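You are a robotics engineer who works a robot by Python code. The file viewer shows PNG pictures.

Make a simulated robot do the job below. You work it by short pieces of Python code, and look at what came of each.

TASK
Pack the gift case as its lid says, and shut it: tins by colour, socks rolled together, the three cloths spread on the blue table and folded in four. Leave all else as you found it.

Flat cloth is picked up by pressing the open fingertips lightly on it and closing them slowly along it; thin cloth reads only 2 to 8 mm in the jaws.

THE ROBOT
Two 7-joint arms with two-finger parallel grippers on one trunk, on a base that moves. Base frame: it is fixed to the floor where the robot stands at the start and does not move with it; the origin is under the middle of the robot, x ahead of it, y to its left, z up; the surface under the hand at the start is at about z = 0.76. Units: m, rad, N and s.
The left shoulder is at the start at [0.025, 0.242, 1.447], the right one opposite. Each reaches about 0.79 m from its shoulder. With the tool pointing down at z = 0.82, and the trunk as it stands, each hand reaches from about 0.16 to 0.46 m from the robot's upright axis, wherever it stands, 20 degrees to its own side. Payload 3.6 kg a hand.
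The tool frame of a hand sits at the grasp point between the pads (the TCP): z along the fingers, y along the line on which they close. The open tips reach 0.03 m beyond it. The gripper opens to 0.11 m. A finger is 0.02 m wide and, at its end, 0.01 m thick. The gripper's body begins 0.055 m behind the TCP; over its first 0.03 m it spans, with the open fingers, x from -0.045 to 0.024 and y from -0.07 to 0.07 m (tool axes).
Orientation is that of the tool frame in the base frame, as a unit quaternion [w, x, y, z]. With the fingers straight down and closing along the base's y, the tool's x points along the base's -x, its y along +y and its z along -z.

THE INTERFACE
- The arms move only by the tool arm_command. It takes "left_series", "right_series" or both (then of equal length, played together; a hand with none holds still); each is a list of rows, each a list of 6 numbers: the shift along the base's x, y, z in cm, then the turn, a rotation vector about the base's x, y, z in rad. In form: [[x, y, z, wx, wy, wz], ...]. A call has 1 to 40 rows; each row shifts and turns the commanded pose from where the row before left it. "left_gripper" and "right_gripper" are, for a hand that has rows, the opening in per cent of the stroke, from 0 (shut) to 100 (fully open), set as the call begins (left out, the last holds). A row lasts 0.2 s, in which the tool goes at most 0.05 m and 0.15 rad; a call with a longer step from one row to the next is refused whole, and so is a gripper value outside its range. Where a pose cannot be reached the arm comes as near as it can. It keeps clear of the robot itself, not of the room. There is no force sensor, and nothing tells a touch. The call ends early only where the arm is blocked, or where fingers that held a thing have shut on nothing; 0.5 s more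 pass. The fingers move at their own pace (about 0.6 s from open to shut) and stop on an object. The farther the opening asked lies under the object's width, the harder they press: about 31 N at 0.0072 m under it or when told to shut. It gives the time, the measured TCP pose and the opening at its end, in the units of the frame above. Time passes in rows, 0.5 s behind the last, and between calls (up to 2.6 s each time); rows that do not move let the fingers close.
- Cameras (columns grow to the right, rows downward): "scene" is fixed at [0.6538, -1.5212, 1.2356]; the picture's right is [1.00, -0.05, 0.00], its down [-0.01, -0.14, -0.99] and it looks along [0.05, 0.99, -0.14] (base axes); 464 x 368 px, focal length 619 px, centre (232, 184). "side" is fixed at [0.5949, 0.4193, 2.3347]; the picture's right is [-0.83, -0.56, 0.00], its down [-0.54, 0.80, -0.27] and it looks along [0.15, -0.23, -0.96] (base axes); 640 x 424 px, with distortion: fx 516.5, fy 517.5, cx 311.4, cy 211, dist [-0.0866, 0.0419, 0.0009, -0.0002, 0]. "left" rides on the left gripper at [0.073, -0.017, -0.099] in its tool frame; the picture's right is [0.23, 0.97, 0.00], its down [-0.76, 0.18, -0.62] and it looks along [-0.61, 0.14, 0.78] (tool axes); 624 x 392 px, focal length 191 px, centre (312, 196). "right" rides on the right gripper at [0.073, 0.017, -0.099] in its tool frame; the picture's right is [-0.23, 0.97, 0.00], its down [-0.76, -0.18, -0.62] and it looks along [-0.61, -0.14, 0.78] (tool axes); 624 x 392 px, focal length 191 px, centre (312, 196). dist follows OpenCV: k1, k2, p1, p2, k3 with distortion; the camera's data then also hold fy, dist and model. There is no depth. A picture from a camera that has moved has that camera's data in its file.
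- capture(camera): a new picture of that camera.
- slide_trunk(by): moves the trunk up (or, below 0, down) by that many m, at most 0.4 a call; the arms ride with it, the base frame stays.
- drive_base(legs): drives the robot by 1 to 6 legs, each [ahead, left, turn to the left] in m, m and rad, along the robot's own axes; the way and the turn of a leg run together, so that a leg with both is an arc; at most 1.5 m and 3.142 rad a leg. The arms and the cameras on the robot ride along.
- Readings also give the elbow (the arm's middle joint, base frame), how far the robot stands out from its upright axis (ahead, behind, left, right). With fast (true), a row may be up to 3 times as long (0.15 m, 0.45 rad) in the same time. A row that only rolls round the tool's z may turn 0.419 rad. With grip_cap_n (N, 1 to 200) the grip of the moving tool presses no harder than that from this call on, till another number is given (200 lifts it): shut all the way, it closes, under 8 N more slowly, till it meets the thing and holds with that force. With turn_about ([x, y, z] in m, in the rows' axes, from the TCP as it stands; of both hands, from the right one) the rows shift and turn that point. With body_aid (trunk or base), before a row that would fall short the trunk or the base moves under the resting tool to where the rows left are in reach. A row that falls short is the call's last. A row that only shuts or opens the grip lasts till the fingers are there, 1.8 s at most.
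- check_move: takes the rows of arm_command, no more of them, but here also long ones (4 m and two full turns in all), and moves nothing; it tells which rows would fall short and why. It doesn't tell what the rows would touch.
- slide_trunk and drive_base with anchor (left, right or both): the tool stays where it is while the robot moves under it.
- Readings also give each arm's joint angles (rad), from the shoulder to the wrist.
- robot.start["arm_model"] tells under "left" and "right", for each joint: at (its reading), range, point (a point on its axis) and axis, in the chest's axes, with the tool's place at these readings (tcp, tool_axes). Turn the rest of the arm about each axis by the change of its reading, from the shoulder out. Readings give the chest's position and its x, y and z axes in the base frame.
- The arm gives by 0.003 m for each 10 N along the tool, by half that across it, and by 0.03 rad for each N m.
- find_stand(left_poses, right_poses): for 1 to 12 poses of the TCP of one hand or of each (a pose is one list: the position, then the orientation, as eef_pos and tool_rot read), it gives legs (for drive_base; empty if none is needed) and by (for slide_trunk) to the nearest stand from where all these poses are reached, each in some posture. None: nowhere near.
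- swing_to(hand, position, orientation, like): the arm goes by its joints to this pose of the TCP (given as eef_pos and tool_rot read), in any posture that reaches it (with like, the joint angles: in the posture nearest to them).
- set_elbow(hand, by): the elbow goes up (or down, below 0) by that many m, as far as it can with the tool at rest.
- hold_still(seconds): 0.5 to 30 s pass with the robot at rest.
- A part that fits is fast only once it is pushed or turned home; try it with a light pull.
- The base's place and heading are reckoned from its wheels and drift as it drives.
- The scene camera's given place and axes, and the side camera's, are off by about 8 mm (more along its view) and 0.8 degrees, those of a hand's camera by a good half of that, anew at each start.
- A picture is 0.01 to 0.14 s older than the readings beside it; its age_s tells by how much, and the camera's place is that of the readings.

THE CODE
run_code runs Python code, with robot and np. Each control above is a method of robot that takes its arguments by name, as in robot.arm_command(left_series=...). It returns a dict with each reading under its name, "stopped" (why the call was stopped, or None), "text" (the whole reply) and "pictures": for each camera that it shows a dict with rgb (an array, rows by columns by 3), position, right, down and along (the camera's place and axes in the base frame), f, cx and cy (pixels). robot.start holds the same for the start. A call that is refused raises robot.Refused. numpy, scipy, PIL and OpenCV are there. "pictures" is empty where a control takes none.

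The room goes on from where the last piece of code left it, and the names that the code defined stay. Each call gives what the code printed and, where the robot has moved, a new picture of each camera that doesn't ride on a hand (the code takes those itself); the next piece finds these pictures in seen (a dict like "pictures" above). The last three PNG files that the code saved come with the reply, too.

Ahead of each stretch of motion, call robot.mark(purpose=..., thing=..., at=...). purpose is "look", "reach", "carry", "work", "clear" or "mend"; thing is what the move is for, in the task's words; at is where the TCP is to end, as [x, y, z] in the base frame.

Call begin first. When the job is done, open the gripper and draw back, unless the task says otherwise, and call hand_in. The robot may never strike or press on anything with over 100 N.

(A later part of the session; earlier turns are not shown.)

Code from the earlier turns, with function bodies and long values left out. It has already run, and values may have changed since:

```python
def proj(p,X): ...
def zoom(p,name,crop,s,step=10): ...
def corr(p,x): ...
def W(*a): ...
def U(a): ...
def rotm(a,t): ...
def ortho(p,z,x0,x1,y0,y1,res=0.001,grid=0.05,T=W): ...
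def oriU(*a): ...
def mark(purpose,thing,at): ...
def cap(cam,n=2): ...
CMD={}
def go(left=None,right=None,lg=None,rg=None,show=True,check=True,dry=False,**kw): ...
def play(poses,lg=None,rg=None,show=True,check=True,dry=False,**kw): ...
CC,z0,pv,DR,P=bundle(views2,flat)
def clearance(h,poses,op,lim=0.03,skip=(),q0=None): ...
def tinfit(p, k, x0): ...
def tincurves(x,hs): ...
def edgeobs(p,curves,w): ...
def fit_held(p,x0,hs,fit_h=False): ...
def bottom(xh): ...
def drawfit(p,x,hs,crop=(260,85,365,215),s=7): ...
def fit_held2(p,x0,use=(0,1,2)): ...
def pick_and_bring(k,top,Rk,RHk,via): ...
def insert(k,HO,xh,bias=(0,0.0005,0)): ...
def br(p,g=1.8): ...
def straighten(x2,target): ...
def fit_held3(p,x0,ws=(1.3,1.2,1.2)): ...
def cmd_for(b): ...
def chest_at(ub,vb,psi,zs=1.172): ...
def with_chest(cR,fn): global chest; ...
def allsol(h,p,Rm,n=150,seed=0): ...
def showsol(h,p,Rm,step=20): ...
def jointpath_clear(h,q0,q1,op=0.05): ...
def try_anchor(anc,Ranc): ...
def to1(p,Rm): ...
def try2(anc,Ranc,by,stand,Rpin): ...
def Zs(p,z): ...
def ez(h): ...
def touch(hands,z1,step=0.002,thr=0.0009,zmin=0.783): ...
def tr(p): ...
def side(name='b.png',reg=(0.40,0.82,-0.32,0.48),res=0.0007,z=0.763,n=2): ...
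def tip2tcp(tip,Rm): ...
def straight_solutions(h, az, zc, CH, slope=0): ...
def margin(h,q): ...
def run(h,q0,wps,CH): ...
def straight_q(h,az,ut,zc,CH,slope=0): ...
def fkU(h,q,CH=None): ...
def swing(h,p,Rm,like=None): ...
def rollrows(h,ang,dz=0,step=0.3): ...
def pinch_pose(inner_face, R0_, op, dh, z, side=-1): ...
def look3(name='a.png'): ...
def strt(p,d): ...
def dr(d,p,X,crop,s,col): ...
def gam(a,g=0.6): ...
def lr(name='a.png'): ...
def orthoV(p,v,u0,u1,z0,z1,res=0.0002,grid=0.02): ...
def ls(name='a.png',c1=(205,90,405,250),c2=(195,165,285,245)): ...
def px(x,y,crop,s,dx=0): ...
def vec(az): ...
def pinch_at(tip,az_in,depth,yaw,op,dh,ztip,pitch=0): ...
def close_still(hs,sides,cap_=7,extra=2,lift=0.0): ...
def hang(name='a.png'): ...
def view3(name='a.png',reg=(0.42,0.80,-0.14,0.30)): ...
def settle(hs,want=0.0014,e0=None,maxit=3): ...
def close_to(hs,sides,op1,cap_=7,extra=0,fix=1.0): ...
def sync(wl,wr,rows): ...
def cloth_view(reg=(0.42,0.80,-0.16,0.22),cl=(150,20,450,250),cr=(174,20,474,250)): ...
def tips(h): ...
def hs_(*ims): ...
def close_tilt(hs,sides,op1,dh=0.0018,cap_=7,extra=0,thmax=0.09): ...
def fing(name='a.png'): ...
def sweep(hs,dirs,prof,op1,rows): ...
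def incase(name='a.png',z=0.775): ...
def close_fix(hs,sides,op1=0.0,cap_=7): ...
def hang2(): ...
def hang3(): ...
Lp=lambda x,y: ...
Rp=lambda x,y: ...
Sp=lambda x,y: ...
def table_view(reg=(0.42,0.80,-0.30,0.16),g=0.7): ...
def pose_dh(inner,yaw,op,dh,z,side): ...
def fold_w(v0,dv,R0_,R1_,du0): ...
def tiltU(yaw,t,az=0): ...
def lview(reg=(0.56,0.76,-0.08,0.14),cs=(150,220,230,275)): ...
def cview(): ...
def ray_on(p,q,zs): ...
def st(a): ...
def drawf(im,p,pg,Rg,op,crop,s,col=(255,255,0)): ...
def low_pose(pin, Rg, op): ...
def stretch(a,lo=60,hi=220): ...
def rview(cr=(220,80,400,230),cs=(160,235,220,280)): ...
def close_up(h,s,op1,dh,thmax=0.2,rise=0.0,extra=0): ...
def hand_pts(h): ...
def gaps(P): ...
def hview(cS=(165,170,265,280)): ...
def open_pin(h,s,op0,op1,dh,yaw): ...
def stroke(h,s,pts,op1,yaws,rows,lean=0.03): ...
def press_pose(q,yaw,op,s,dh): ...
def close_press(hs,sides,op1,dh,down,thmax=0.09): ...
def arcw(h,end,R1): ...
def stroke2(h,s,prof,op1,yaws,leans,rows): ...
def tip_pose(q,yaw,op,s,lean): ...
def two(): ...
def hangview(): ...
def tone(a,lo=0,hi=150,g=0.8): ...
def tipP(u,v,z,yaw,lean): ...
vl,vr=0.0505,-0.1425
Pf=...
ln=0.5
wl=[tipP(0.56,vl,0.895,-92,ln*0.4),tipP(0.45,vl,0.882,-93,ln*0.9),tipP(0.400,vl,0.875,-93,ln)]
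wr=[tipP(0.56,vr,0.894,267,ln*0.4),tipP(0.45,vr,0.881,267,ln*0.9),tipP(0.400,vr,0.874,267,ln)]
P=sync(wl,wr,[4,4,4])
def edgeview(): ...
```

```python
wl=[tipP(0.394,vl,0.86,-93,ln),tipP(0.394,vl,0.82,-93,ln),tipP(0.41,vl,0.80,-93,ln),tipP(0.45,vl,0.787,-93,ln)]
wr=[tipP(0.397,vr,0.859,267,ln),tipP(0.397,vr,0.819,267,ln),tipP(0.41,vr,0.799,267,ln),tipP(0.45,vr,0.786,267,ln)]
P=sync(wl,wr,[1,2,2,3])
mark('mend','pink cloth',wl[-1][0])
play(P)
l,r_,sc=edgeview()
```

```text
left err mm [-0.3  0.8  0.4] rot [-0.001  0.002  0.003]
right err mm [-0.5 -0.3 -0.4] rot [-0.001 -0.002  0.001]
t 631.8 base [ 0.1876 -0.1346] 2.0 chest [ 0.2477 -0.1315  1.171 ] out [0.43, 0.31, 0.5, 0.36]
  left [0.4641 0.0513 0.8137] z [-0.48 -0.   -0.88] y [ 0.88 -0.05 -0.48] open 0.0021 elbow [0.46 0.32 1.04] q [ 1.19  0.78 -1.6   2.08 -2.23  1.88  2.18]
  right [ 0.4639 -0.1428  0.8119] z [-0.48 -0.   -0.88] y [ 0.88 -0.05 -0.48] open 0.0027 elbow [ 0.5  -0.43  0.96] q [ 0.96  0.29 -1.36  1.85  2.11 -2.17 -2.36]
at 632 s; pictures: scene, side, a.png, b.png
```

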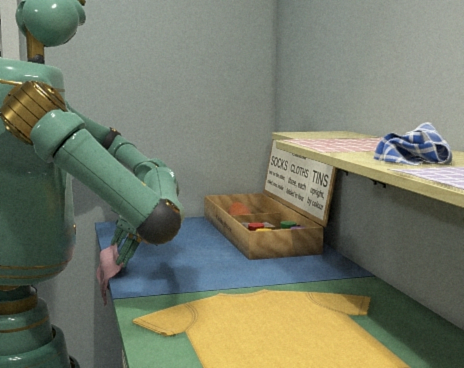

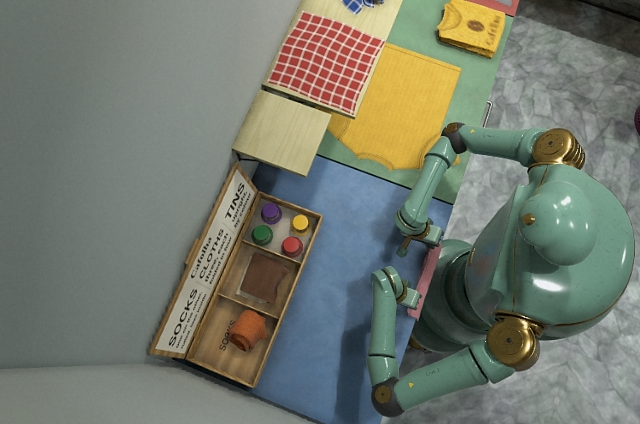

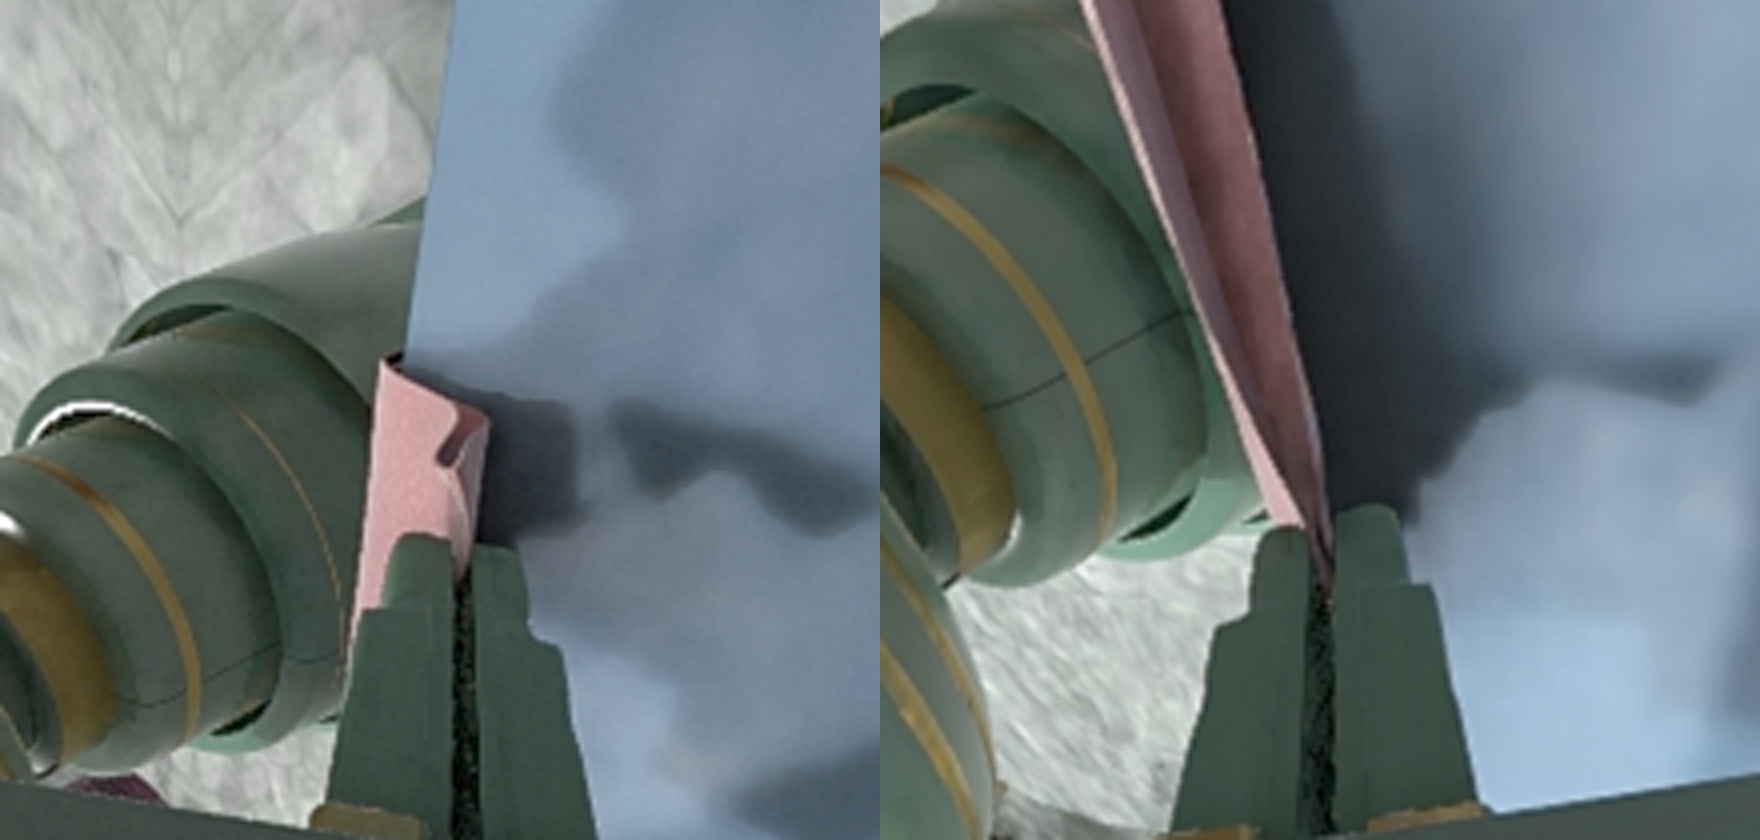

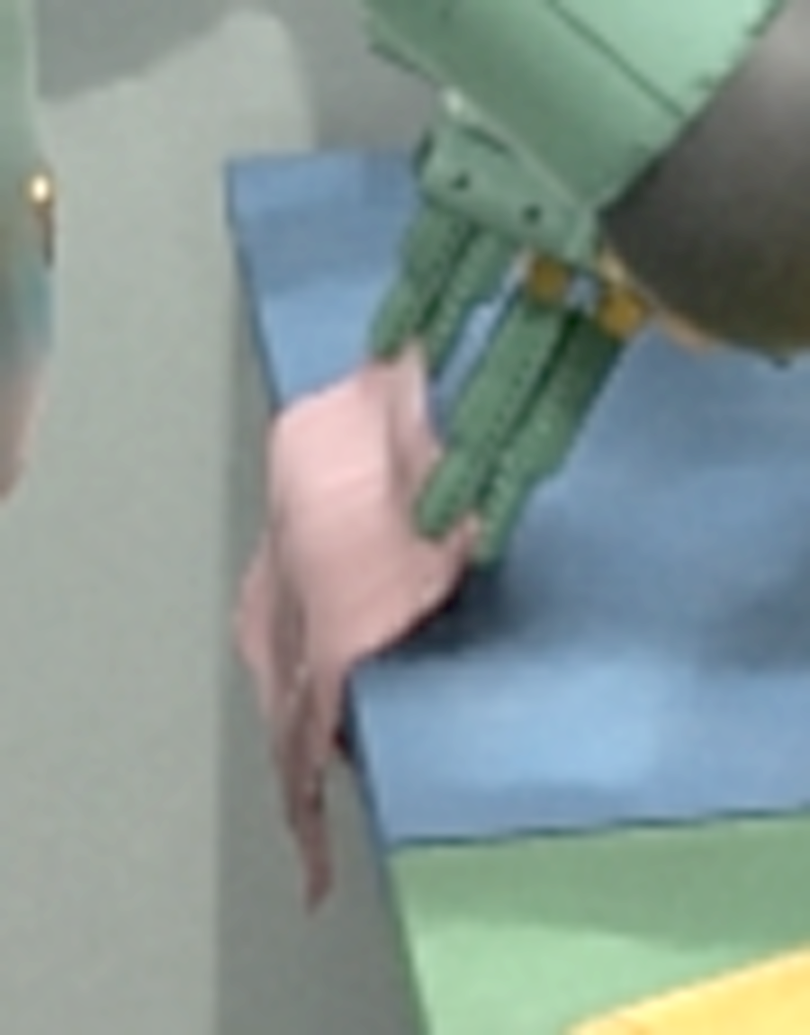

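```python
wl=[tipP(0.49,vl,0.781,-93,ln),tipP(0.55,vl,0.778,-93,ln),tipP(0.68,vl,0.776,-92,ln)]
wr=[tipP(0.49,vr,0.780,267,ln),tipP(0.55,vr,0.777,267,ln),tipP(0.68,vr,0.775,266,ln)]
P=sync(wl,wr,[3,4,5])
mark('mend','pink cloth',wl[-1][0])
play(P)
l,r_,sd,sc=table_view(reg=(0.48,0.80,-0.21,0.13))
hs_(gam(ortho(l,0.763,0.55,0.71,-0.02,0.12,res=0.0002),0.6),gam(ortho(r_,0.763,0.55,0.71,-0.20,-0.06,res=0.0002),0.6)).save('c.png')
```

```text
CHECK 12 rows: right hand would fall short: row 12 (row 12: joint 7 at its end (1 is at the shoulder); short by 0.007 m and 0.0 rad; another posture of the arm reaches the last pose; with body_aid the robot looks for a place from which the rows are in reach)
Traceback (most recent call last):
  File "code297", line 5, in <module>
    play(P)
    ~~~~^^^
  File "code14", line 27, in play
    raise RuntimeError('not in reach')
RuntimeError: not in reach
at 632 s; pictures: scene, side
```

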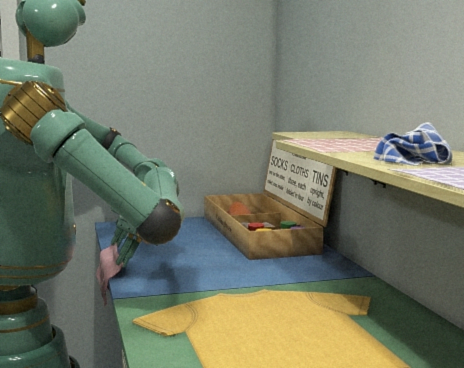

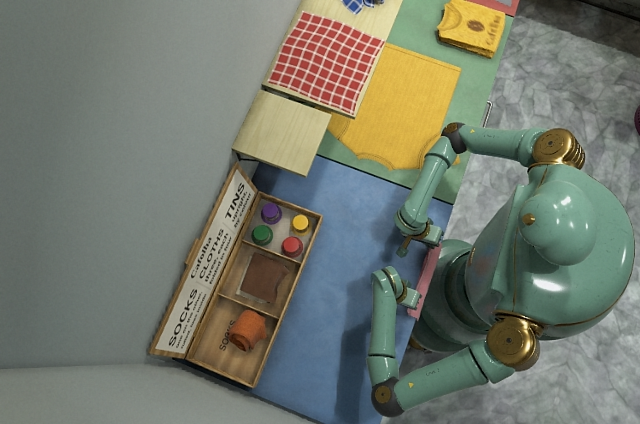

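```python
wl=[tipP(0.49,vl,0.781,-93,ln),tipP(0.55,vl,0.778,-93,ln),tipP(0.66,vl,0.775,-92,0.42)]
wr=[tipP(0.49,vr,0.780,267,ln),tipP(0.55,vr,0.777,267,ln),tipP(0.66,vr,0.774,265,0.42)]
P=sync(wl,wr,[3,4,4])
mark('mend','pink cloth',wl[-1][0])
play(P)
l,r_,sd,sc=table_view(reg=(0.48,0.80,-0.21,0.13))
hs_(gam(ortho(l,0.763,0.53,0.69,-0.02,0.12,res=0.0002),0.6),gam(ortho(r_,0.763,0.53,0.69,-0.20,-0.06,res=0.0002),0.6)).save('c.png')
```

```text
left err mm [-0.   1.3  0. ] rot [-0.002  0.001  0.004]
right err mm [-0.3 -0.7 -0.8] rot [0.002 0.003 0.002]
t 634.8 base [ 0.1876 -0.1346] 2.0 chest [ 0.2479 -0.1314  1.1709] out [0.62, 0.31, 0.41, 0.31]
  left [0.6722 0.0518 0.8024] z [-0.41 -0.   -0.91] y [ 0.91 -0.03 -0.41] open 0.0021 elbow [0.53 0.22 1.07] q [ 1.39  0.42 -1.63  1.19 -2.13  1.92  1.64]
  right [ 0.6719 -0.1432  0.8006] z [-0.41  0.   -0.91] y [ 0.91 -0.08 -0.41] open 0.0027 elbow [ 0.54 -0.34  1.01] q [ 1.16  0.02 -1.15  0.94  2.02 -2.26 -2.94]
at 635 s; pictures: scene, side, b.png, a.png, c.png
```

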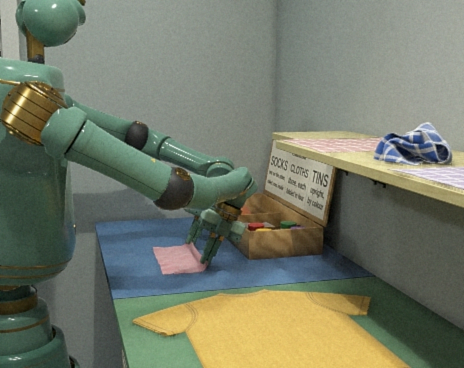

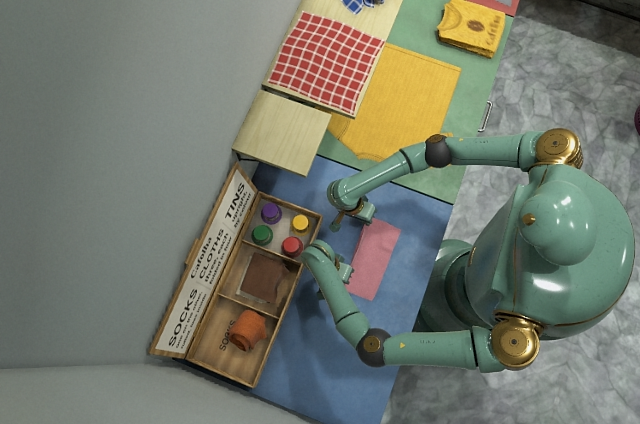

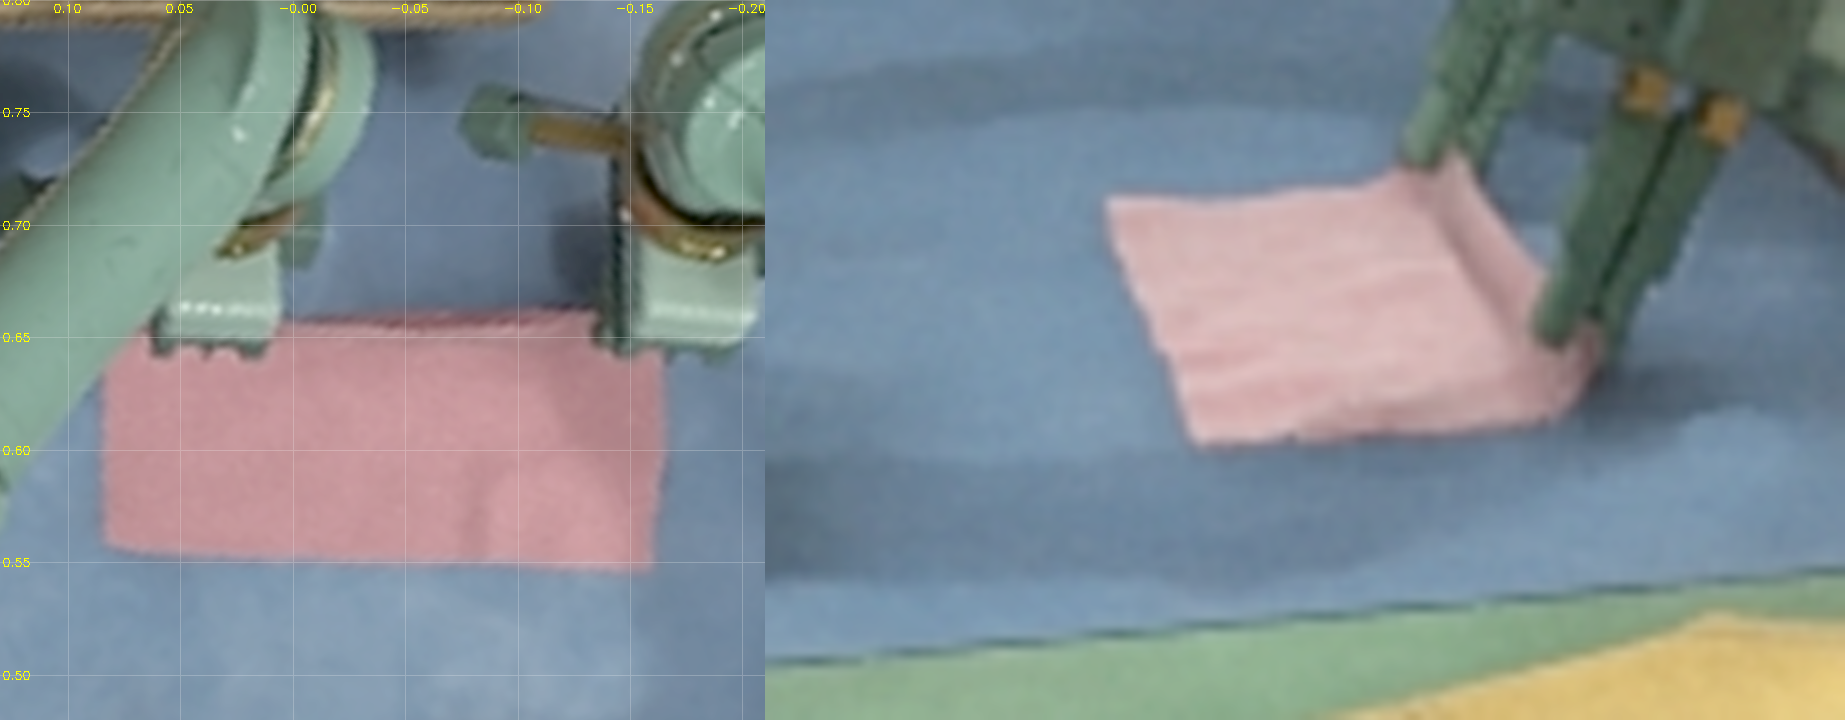

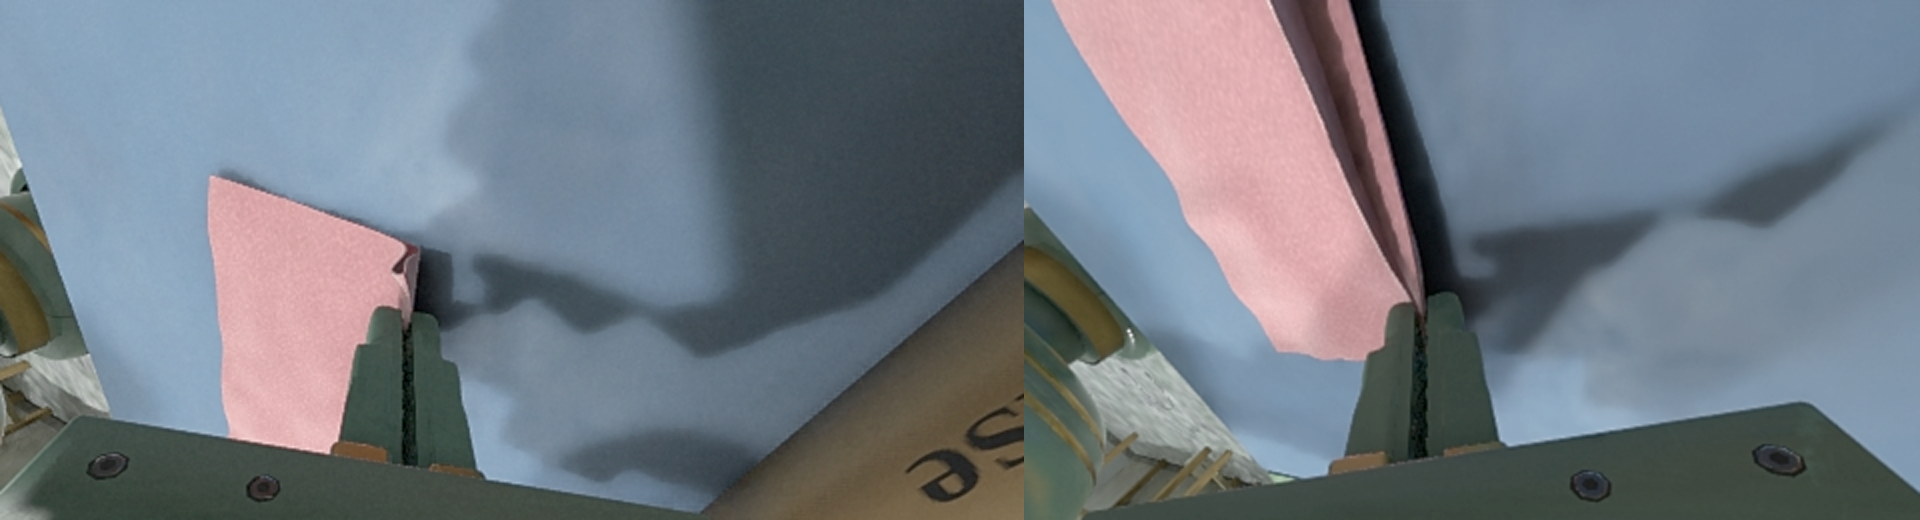

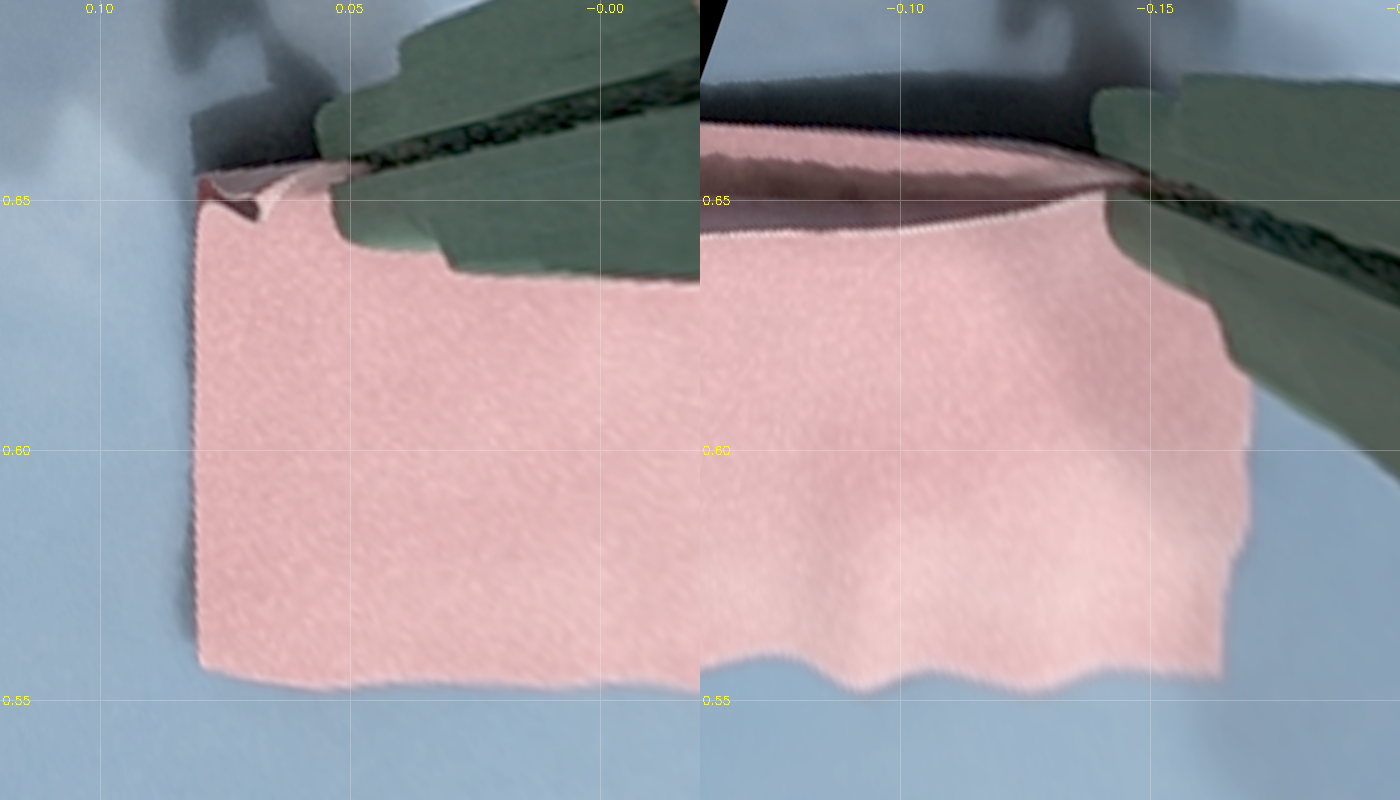

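```python
def rearP(u,v,z,yaw,lean,op):
    """pose with the inner edge of the rear (-u) fingertip at (u,v,z)"""
    R1=rotm([0,1,0],lean)@oriU(yaw,0,0); return (np.array([u,v,z])-R1@np.array([0,-op/2,0.03]),R1)
mark('clear','pink cloth',[0.68,vl,0.80])
P=sync([tipP(0.666,vl,0.771,-92,0.15)],[tipP(0.666,vr,0.770,265,0.15)],[2]); play(P,show=False)
P=sync([rearP(0.665,vl,0.772,-92,0.08,0.03)],[rearP(0.665,vr,0.771,265,0.08,0.03)],[1]); play(P,lg=0.03,rg=0.03)
l,r_,sd,sc=table_view(reg=(0.48,0.80,-0.21,0.13))
hs_(gam(ortho(l,0.763,0.54,0.70,-0.02,0.12,res=0.0002),0.6),gam(ortho(r_,0.763,0.54,0.70,-0.20,-0.06,res=0.0002),0.6)).save('c.png')
```

```text
left err mm [-0.9  1.7 -0.8] rot [-0.004  0.003  0.003]
right err mm [ 0.1 -0.5 -1.1] rot [ 0.001  0.006 -0.003]
t 636.5 base [ 0.1876 -0.1346] 2.0 chest [ 0.2479 -0.1314  1.1709] out [0.57, 0.31, 0.45, 0.33]
  left [0.6814 0.0516 0.7999] z [-0.08 -0.   -1.  ] y [ 1.   -0.03 -0.08] open 0.0303 elbow [0.51 0.26 1.06] q [ 1.34  0.56 -1.56  1.51 -2.33  1.68  1.96]
  right [ 0.6824 -0.1443  0.7986] z [-0.09  0.   -1.  ] y [ 0.99 -0.09 -0.09] open 0.0297 elbow [ 0.53 -0.38  0.99] q [ 1.09  0.15 -1.17  1.3   1.65 -2.07 -2.88]
at 637 s; pictures: scene, side, b.png, a.png, c.png
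```

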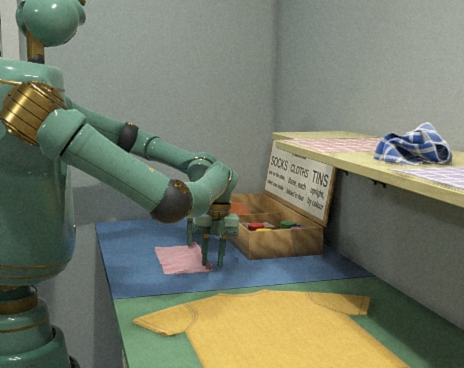

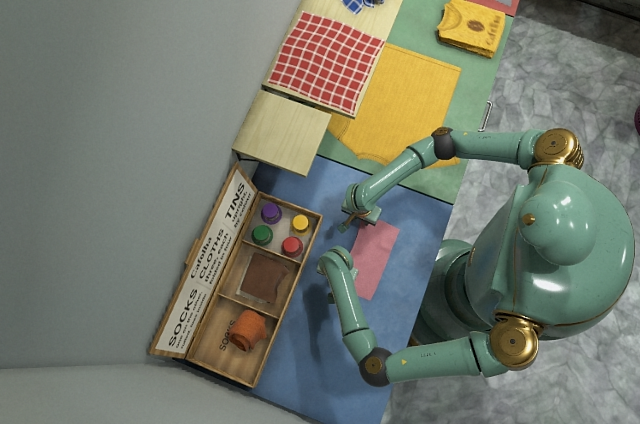

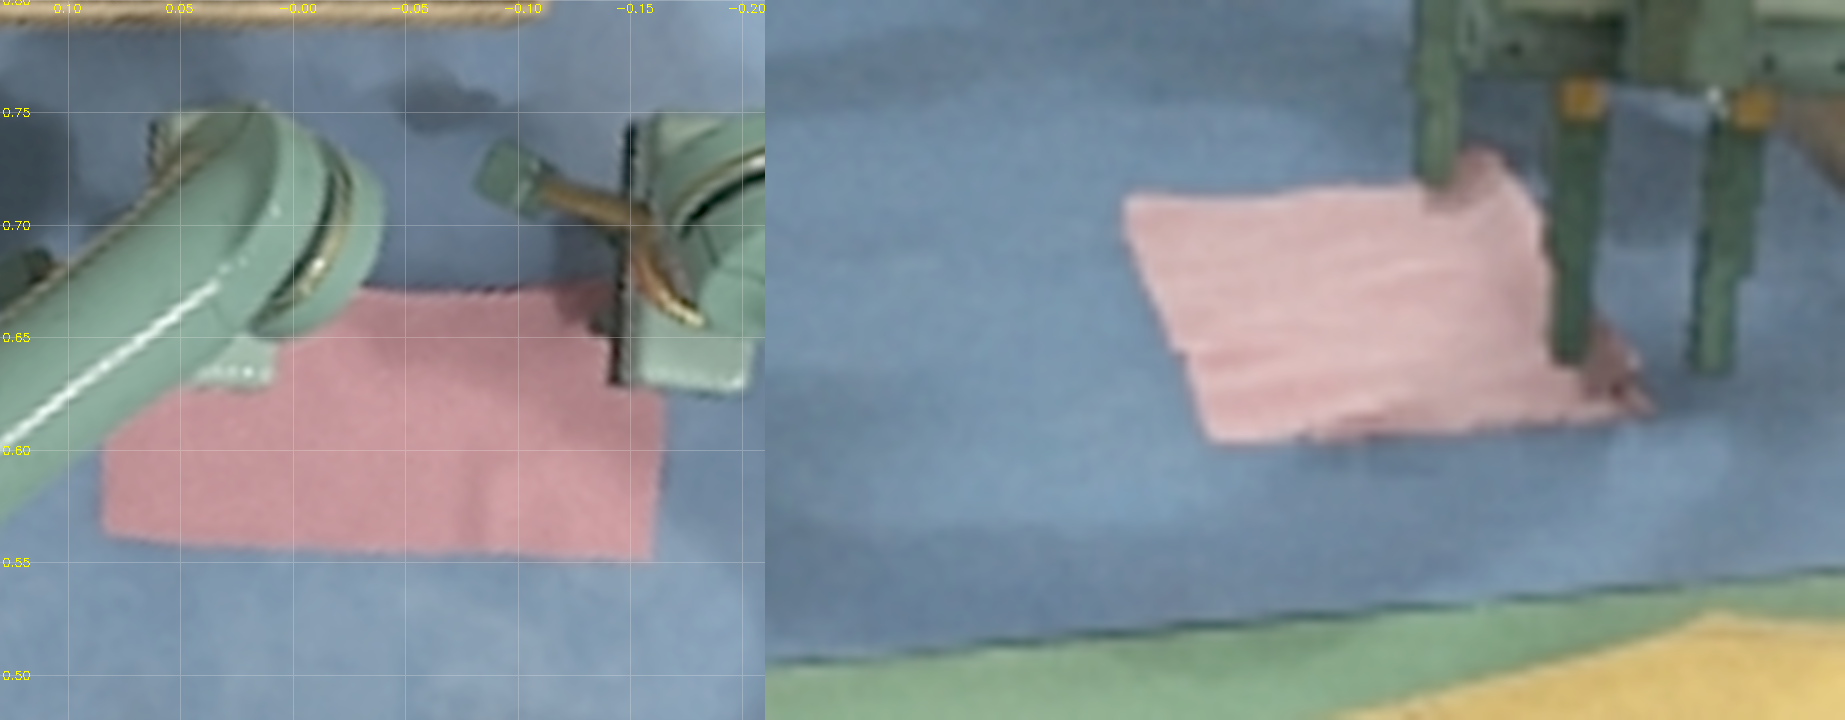

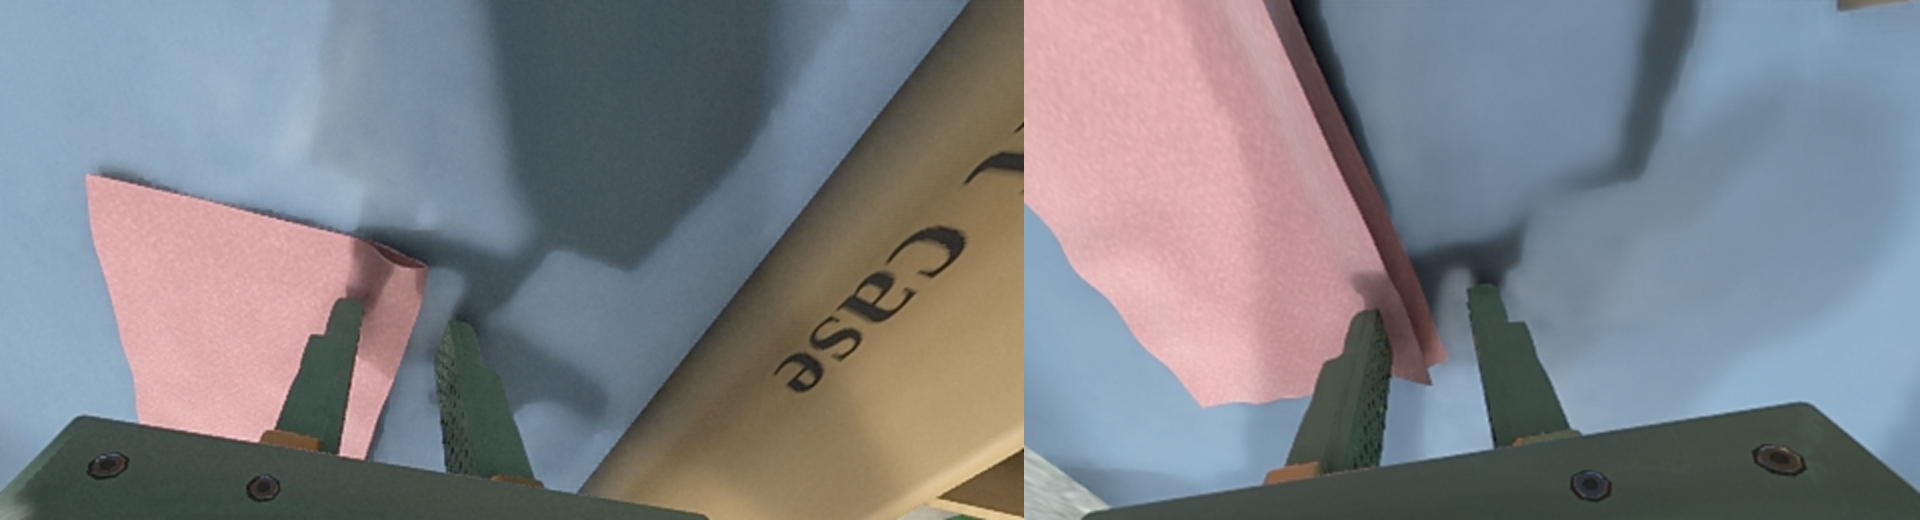

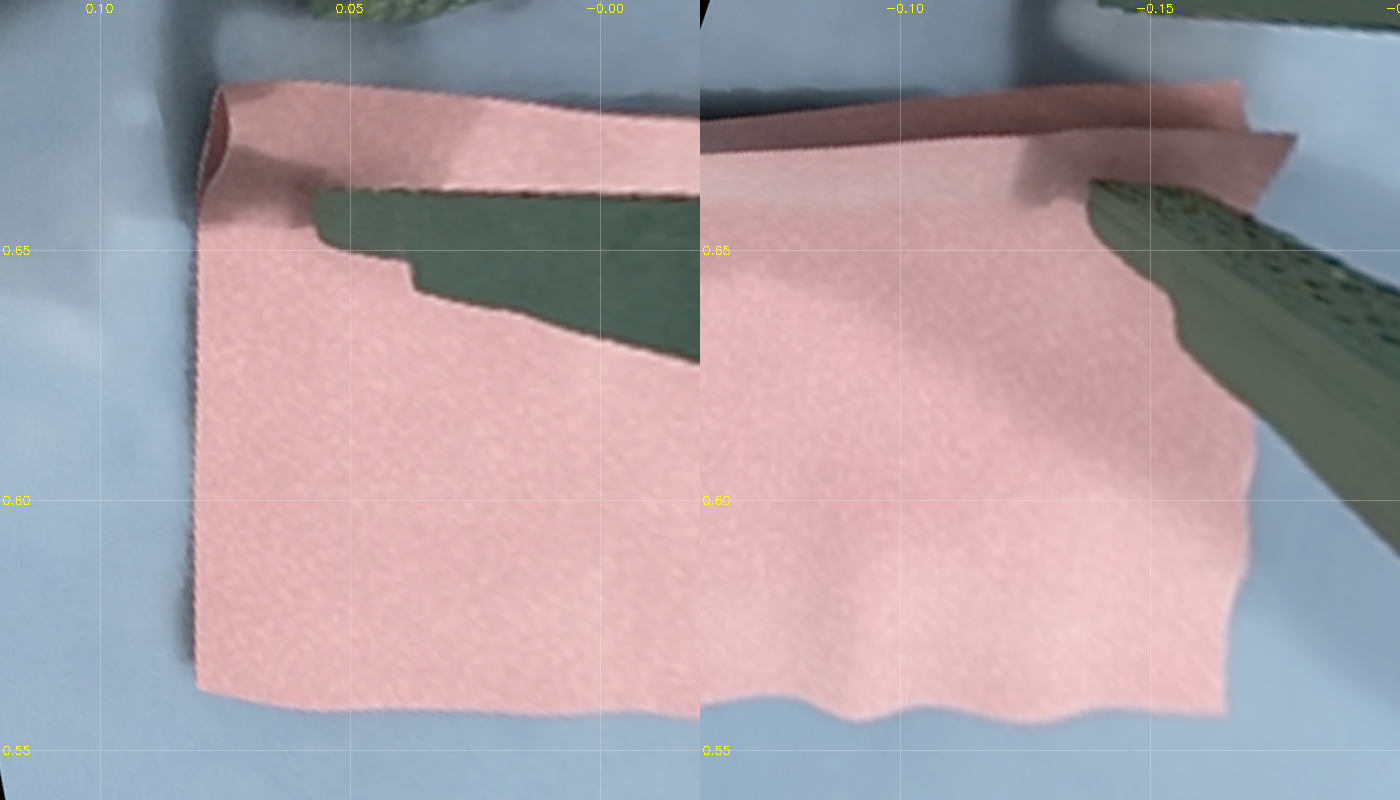

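```python
sc=corr(cap('scene',24),CC['scene']); l=corr(cap('left',8),CC['left']); r_=corr(cap('right',8),CC['right'])
hs_(tone(zoom(sc,None,(158,258,218,280),30),60,190,1.0)).save('a.png')
hs_(tone(zoom(l,None,(145,75,335,145),9),40,210,0.9)).save('b.png')
hs_(tone(zoom(r_,None,(180,160,340,215),11),40,210,0.9)).save('c.png')
for u in (0.557,0.58,0.60,0.683): print(u,np.round((proj(sc,W(np.array([u,-0.167,0.761])))[0]+0.5-[158,258])*30))
```

```text
0.557 [310. 517.]
0.58 [586. 494.]
0.6 [825. 475.]
0.683 [1799.  397.]
at 637 s; pictures: a.png, b.png, c.png
```

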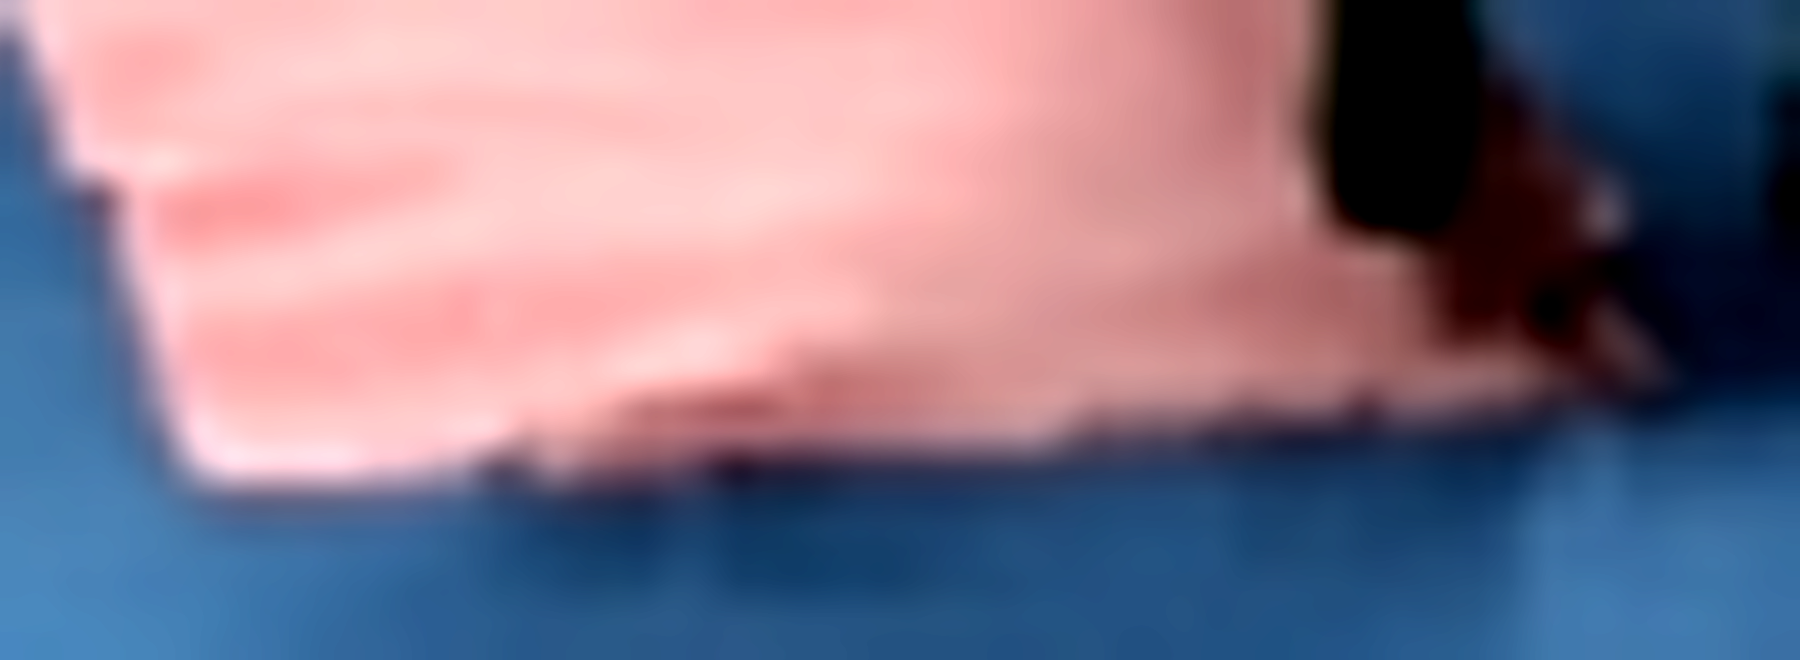

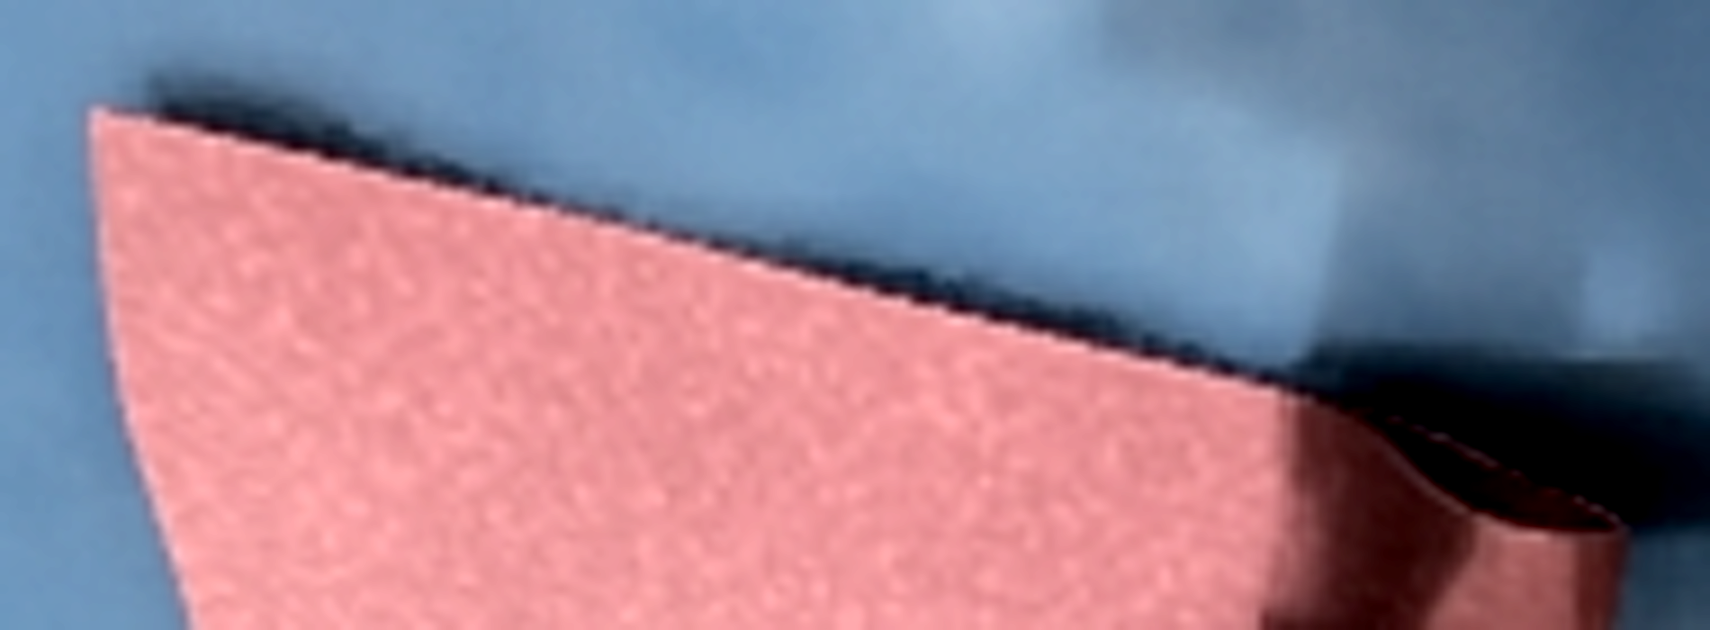

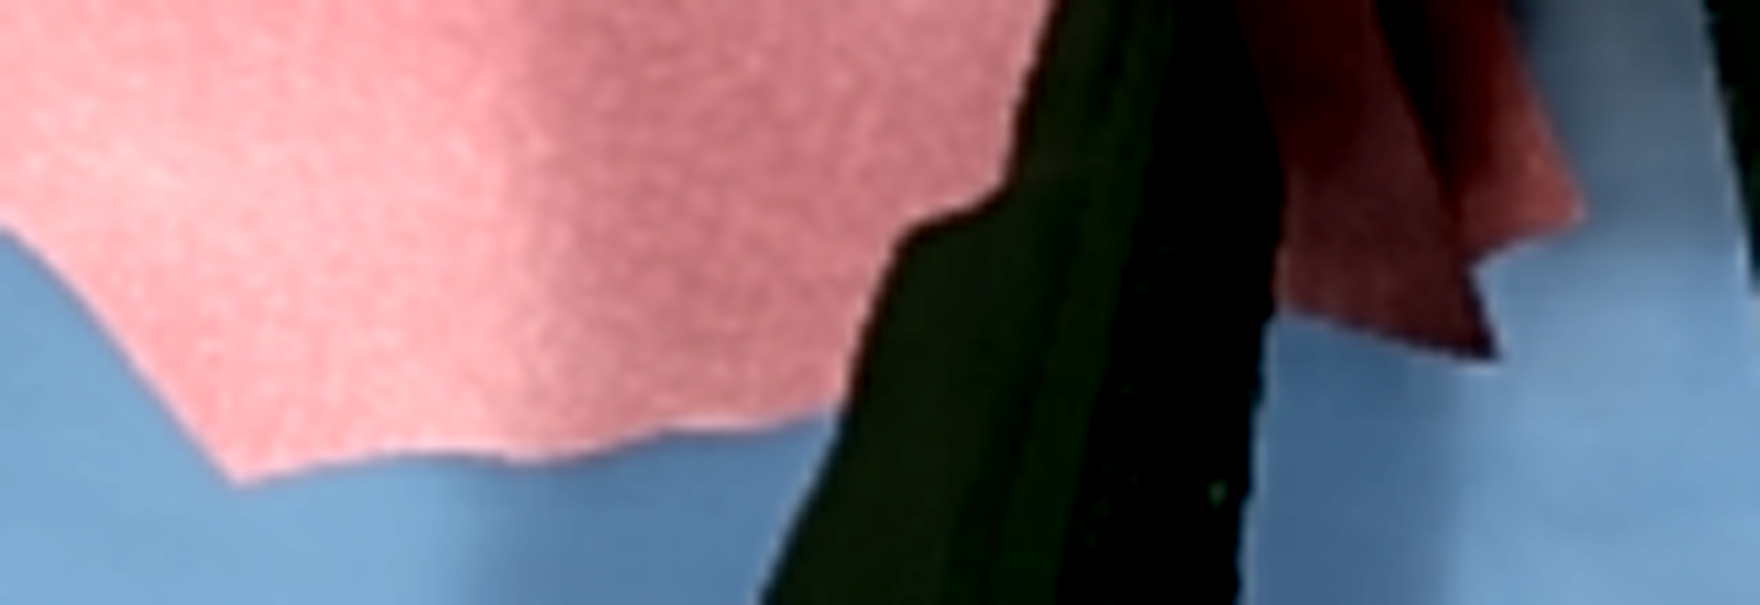

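```python
Pq=[rearP(0.665+0.0007*i,vr,0.7700,265,0.0,max(0.03-0.00264*i,0.003)) for i in range(1,12)]
mark('mend','pink cloth',Pq[-1][0])
try: play({'right':Pq},rg=0,grip_cap_n=7,check=False)
except RuntimeError as e: print(e)
r_=corr(cap('right',3),CC['right']); sc=corr(cap('scene',12),CC['scene'])
hs_(gam(zoom(r_,None,(220,40,400,210),5),0.7),tone(zoom(sc,None,(190,250,230,280),24),20,190,0.8)).save('a.png')
```

```text
right err mm [ 0.4 -0.6 -1. ] rot [ 0.003  0.002 -0.005]
t 638.8 base [ 0.1876 -0.1346] 2.0 chest [ 0.2477 -0.1317  1.1704] out [0.57, 0.31, 0.45, 0.34]
  left [0.6814 0.0514 0.7999] z [-0.08 -0.   -1.  ] y [ 1.   -0.03 -0.08] open 0.0303 elbow [0.51 0.26 1.06] q [ 1.34  0.56 -1.56  1.51 -2.33  1.68  1.96]
  right [ 0.6746 -0.1432  0.799 ] z [-0.  0. -1.] y [ 1.   -0.09 -0.  ] open 0.0018 elbow [ 0.52 -0.39  0.98] q [ 1.04  0.18 -1.17  1.42  1.56 -2.06 -2.82]
at 639 s; pictures: scene, side, a.png
```

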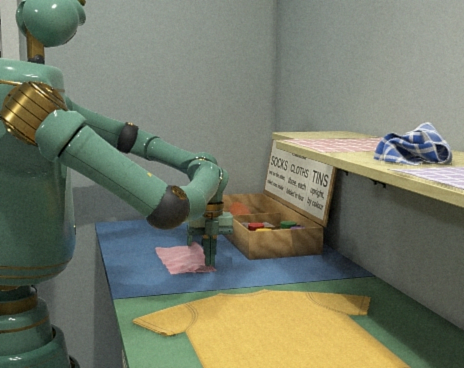

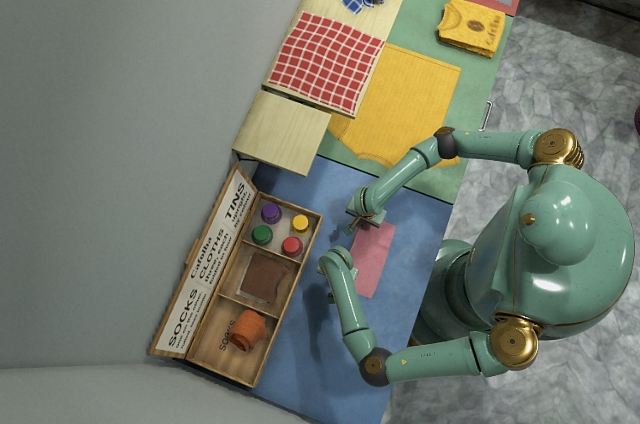

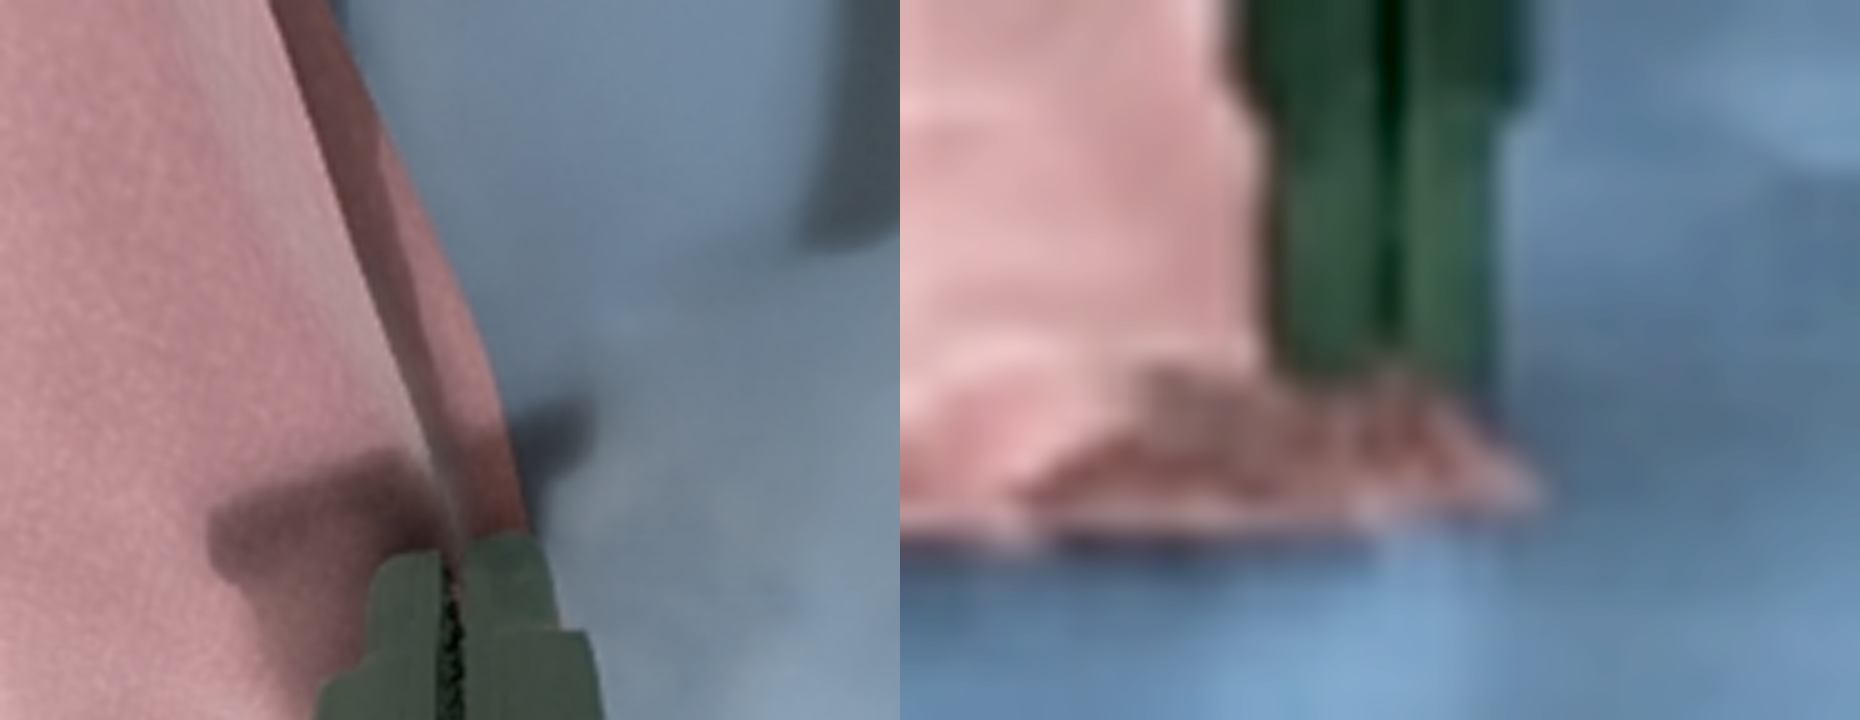

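```python
c=CMD['right'][0]
mark('mend','pink cloth',c+[0.024,0,0.002])
go(right=[(c+[0.024,0,0.002],oriU(261,0,0),0.006)],rg=0,grip_cap_n=7)
r_=corr(cap('right',3),CC['right']); sc=corr(cap('scene',16),CC['scene']); sd=corr(cap('side',3),CC['side'])
hs_(gam(ortho(r_,0.763,0.54,0.73,-0.20,-0.04,res=0.00025),0.6),gam(ortho(sd,0.762,0.52,0.74,-0.2,0.12,res=0.0003),0.7)).save('c.png')
hs_(tone(zoom(sc,None,(158,252,228,280),26),30,190,0.9)).save('a.png')
```

```text
right err mm [ 0.  -0.1 -0.7] rot [0.001 0.003 0.003]
t 640.3 base [ 0.1876 -0.1346] 2.0 chest [ 0.2477 -0.1317  1.1704] out [0.57, 0.31, 0.45, 0.33]
  left [0.6814 0.0514 0.8   ] z [-0.08 -0.   -1.  ] y [ 1.   -0.03 -0.08] open 0.0303 elbow [0.51 0.26 1.06] q [ 1.34  0.56 -1.56  1.51 -2.33  1.68  1.96]
  right [ 0.6982 -0.1427  0.8013] z [-0.  0. -1.] y [ 0.99 -0.15 -0.  ] open 0.0018 elbow [ 0.53 -0.38  0.99] q [ 1.08  0.14 -1.15  1.31  1.54 -2.04 -2.85]
at 640 s; pictures: scene, side, c.png, a.png
```

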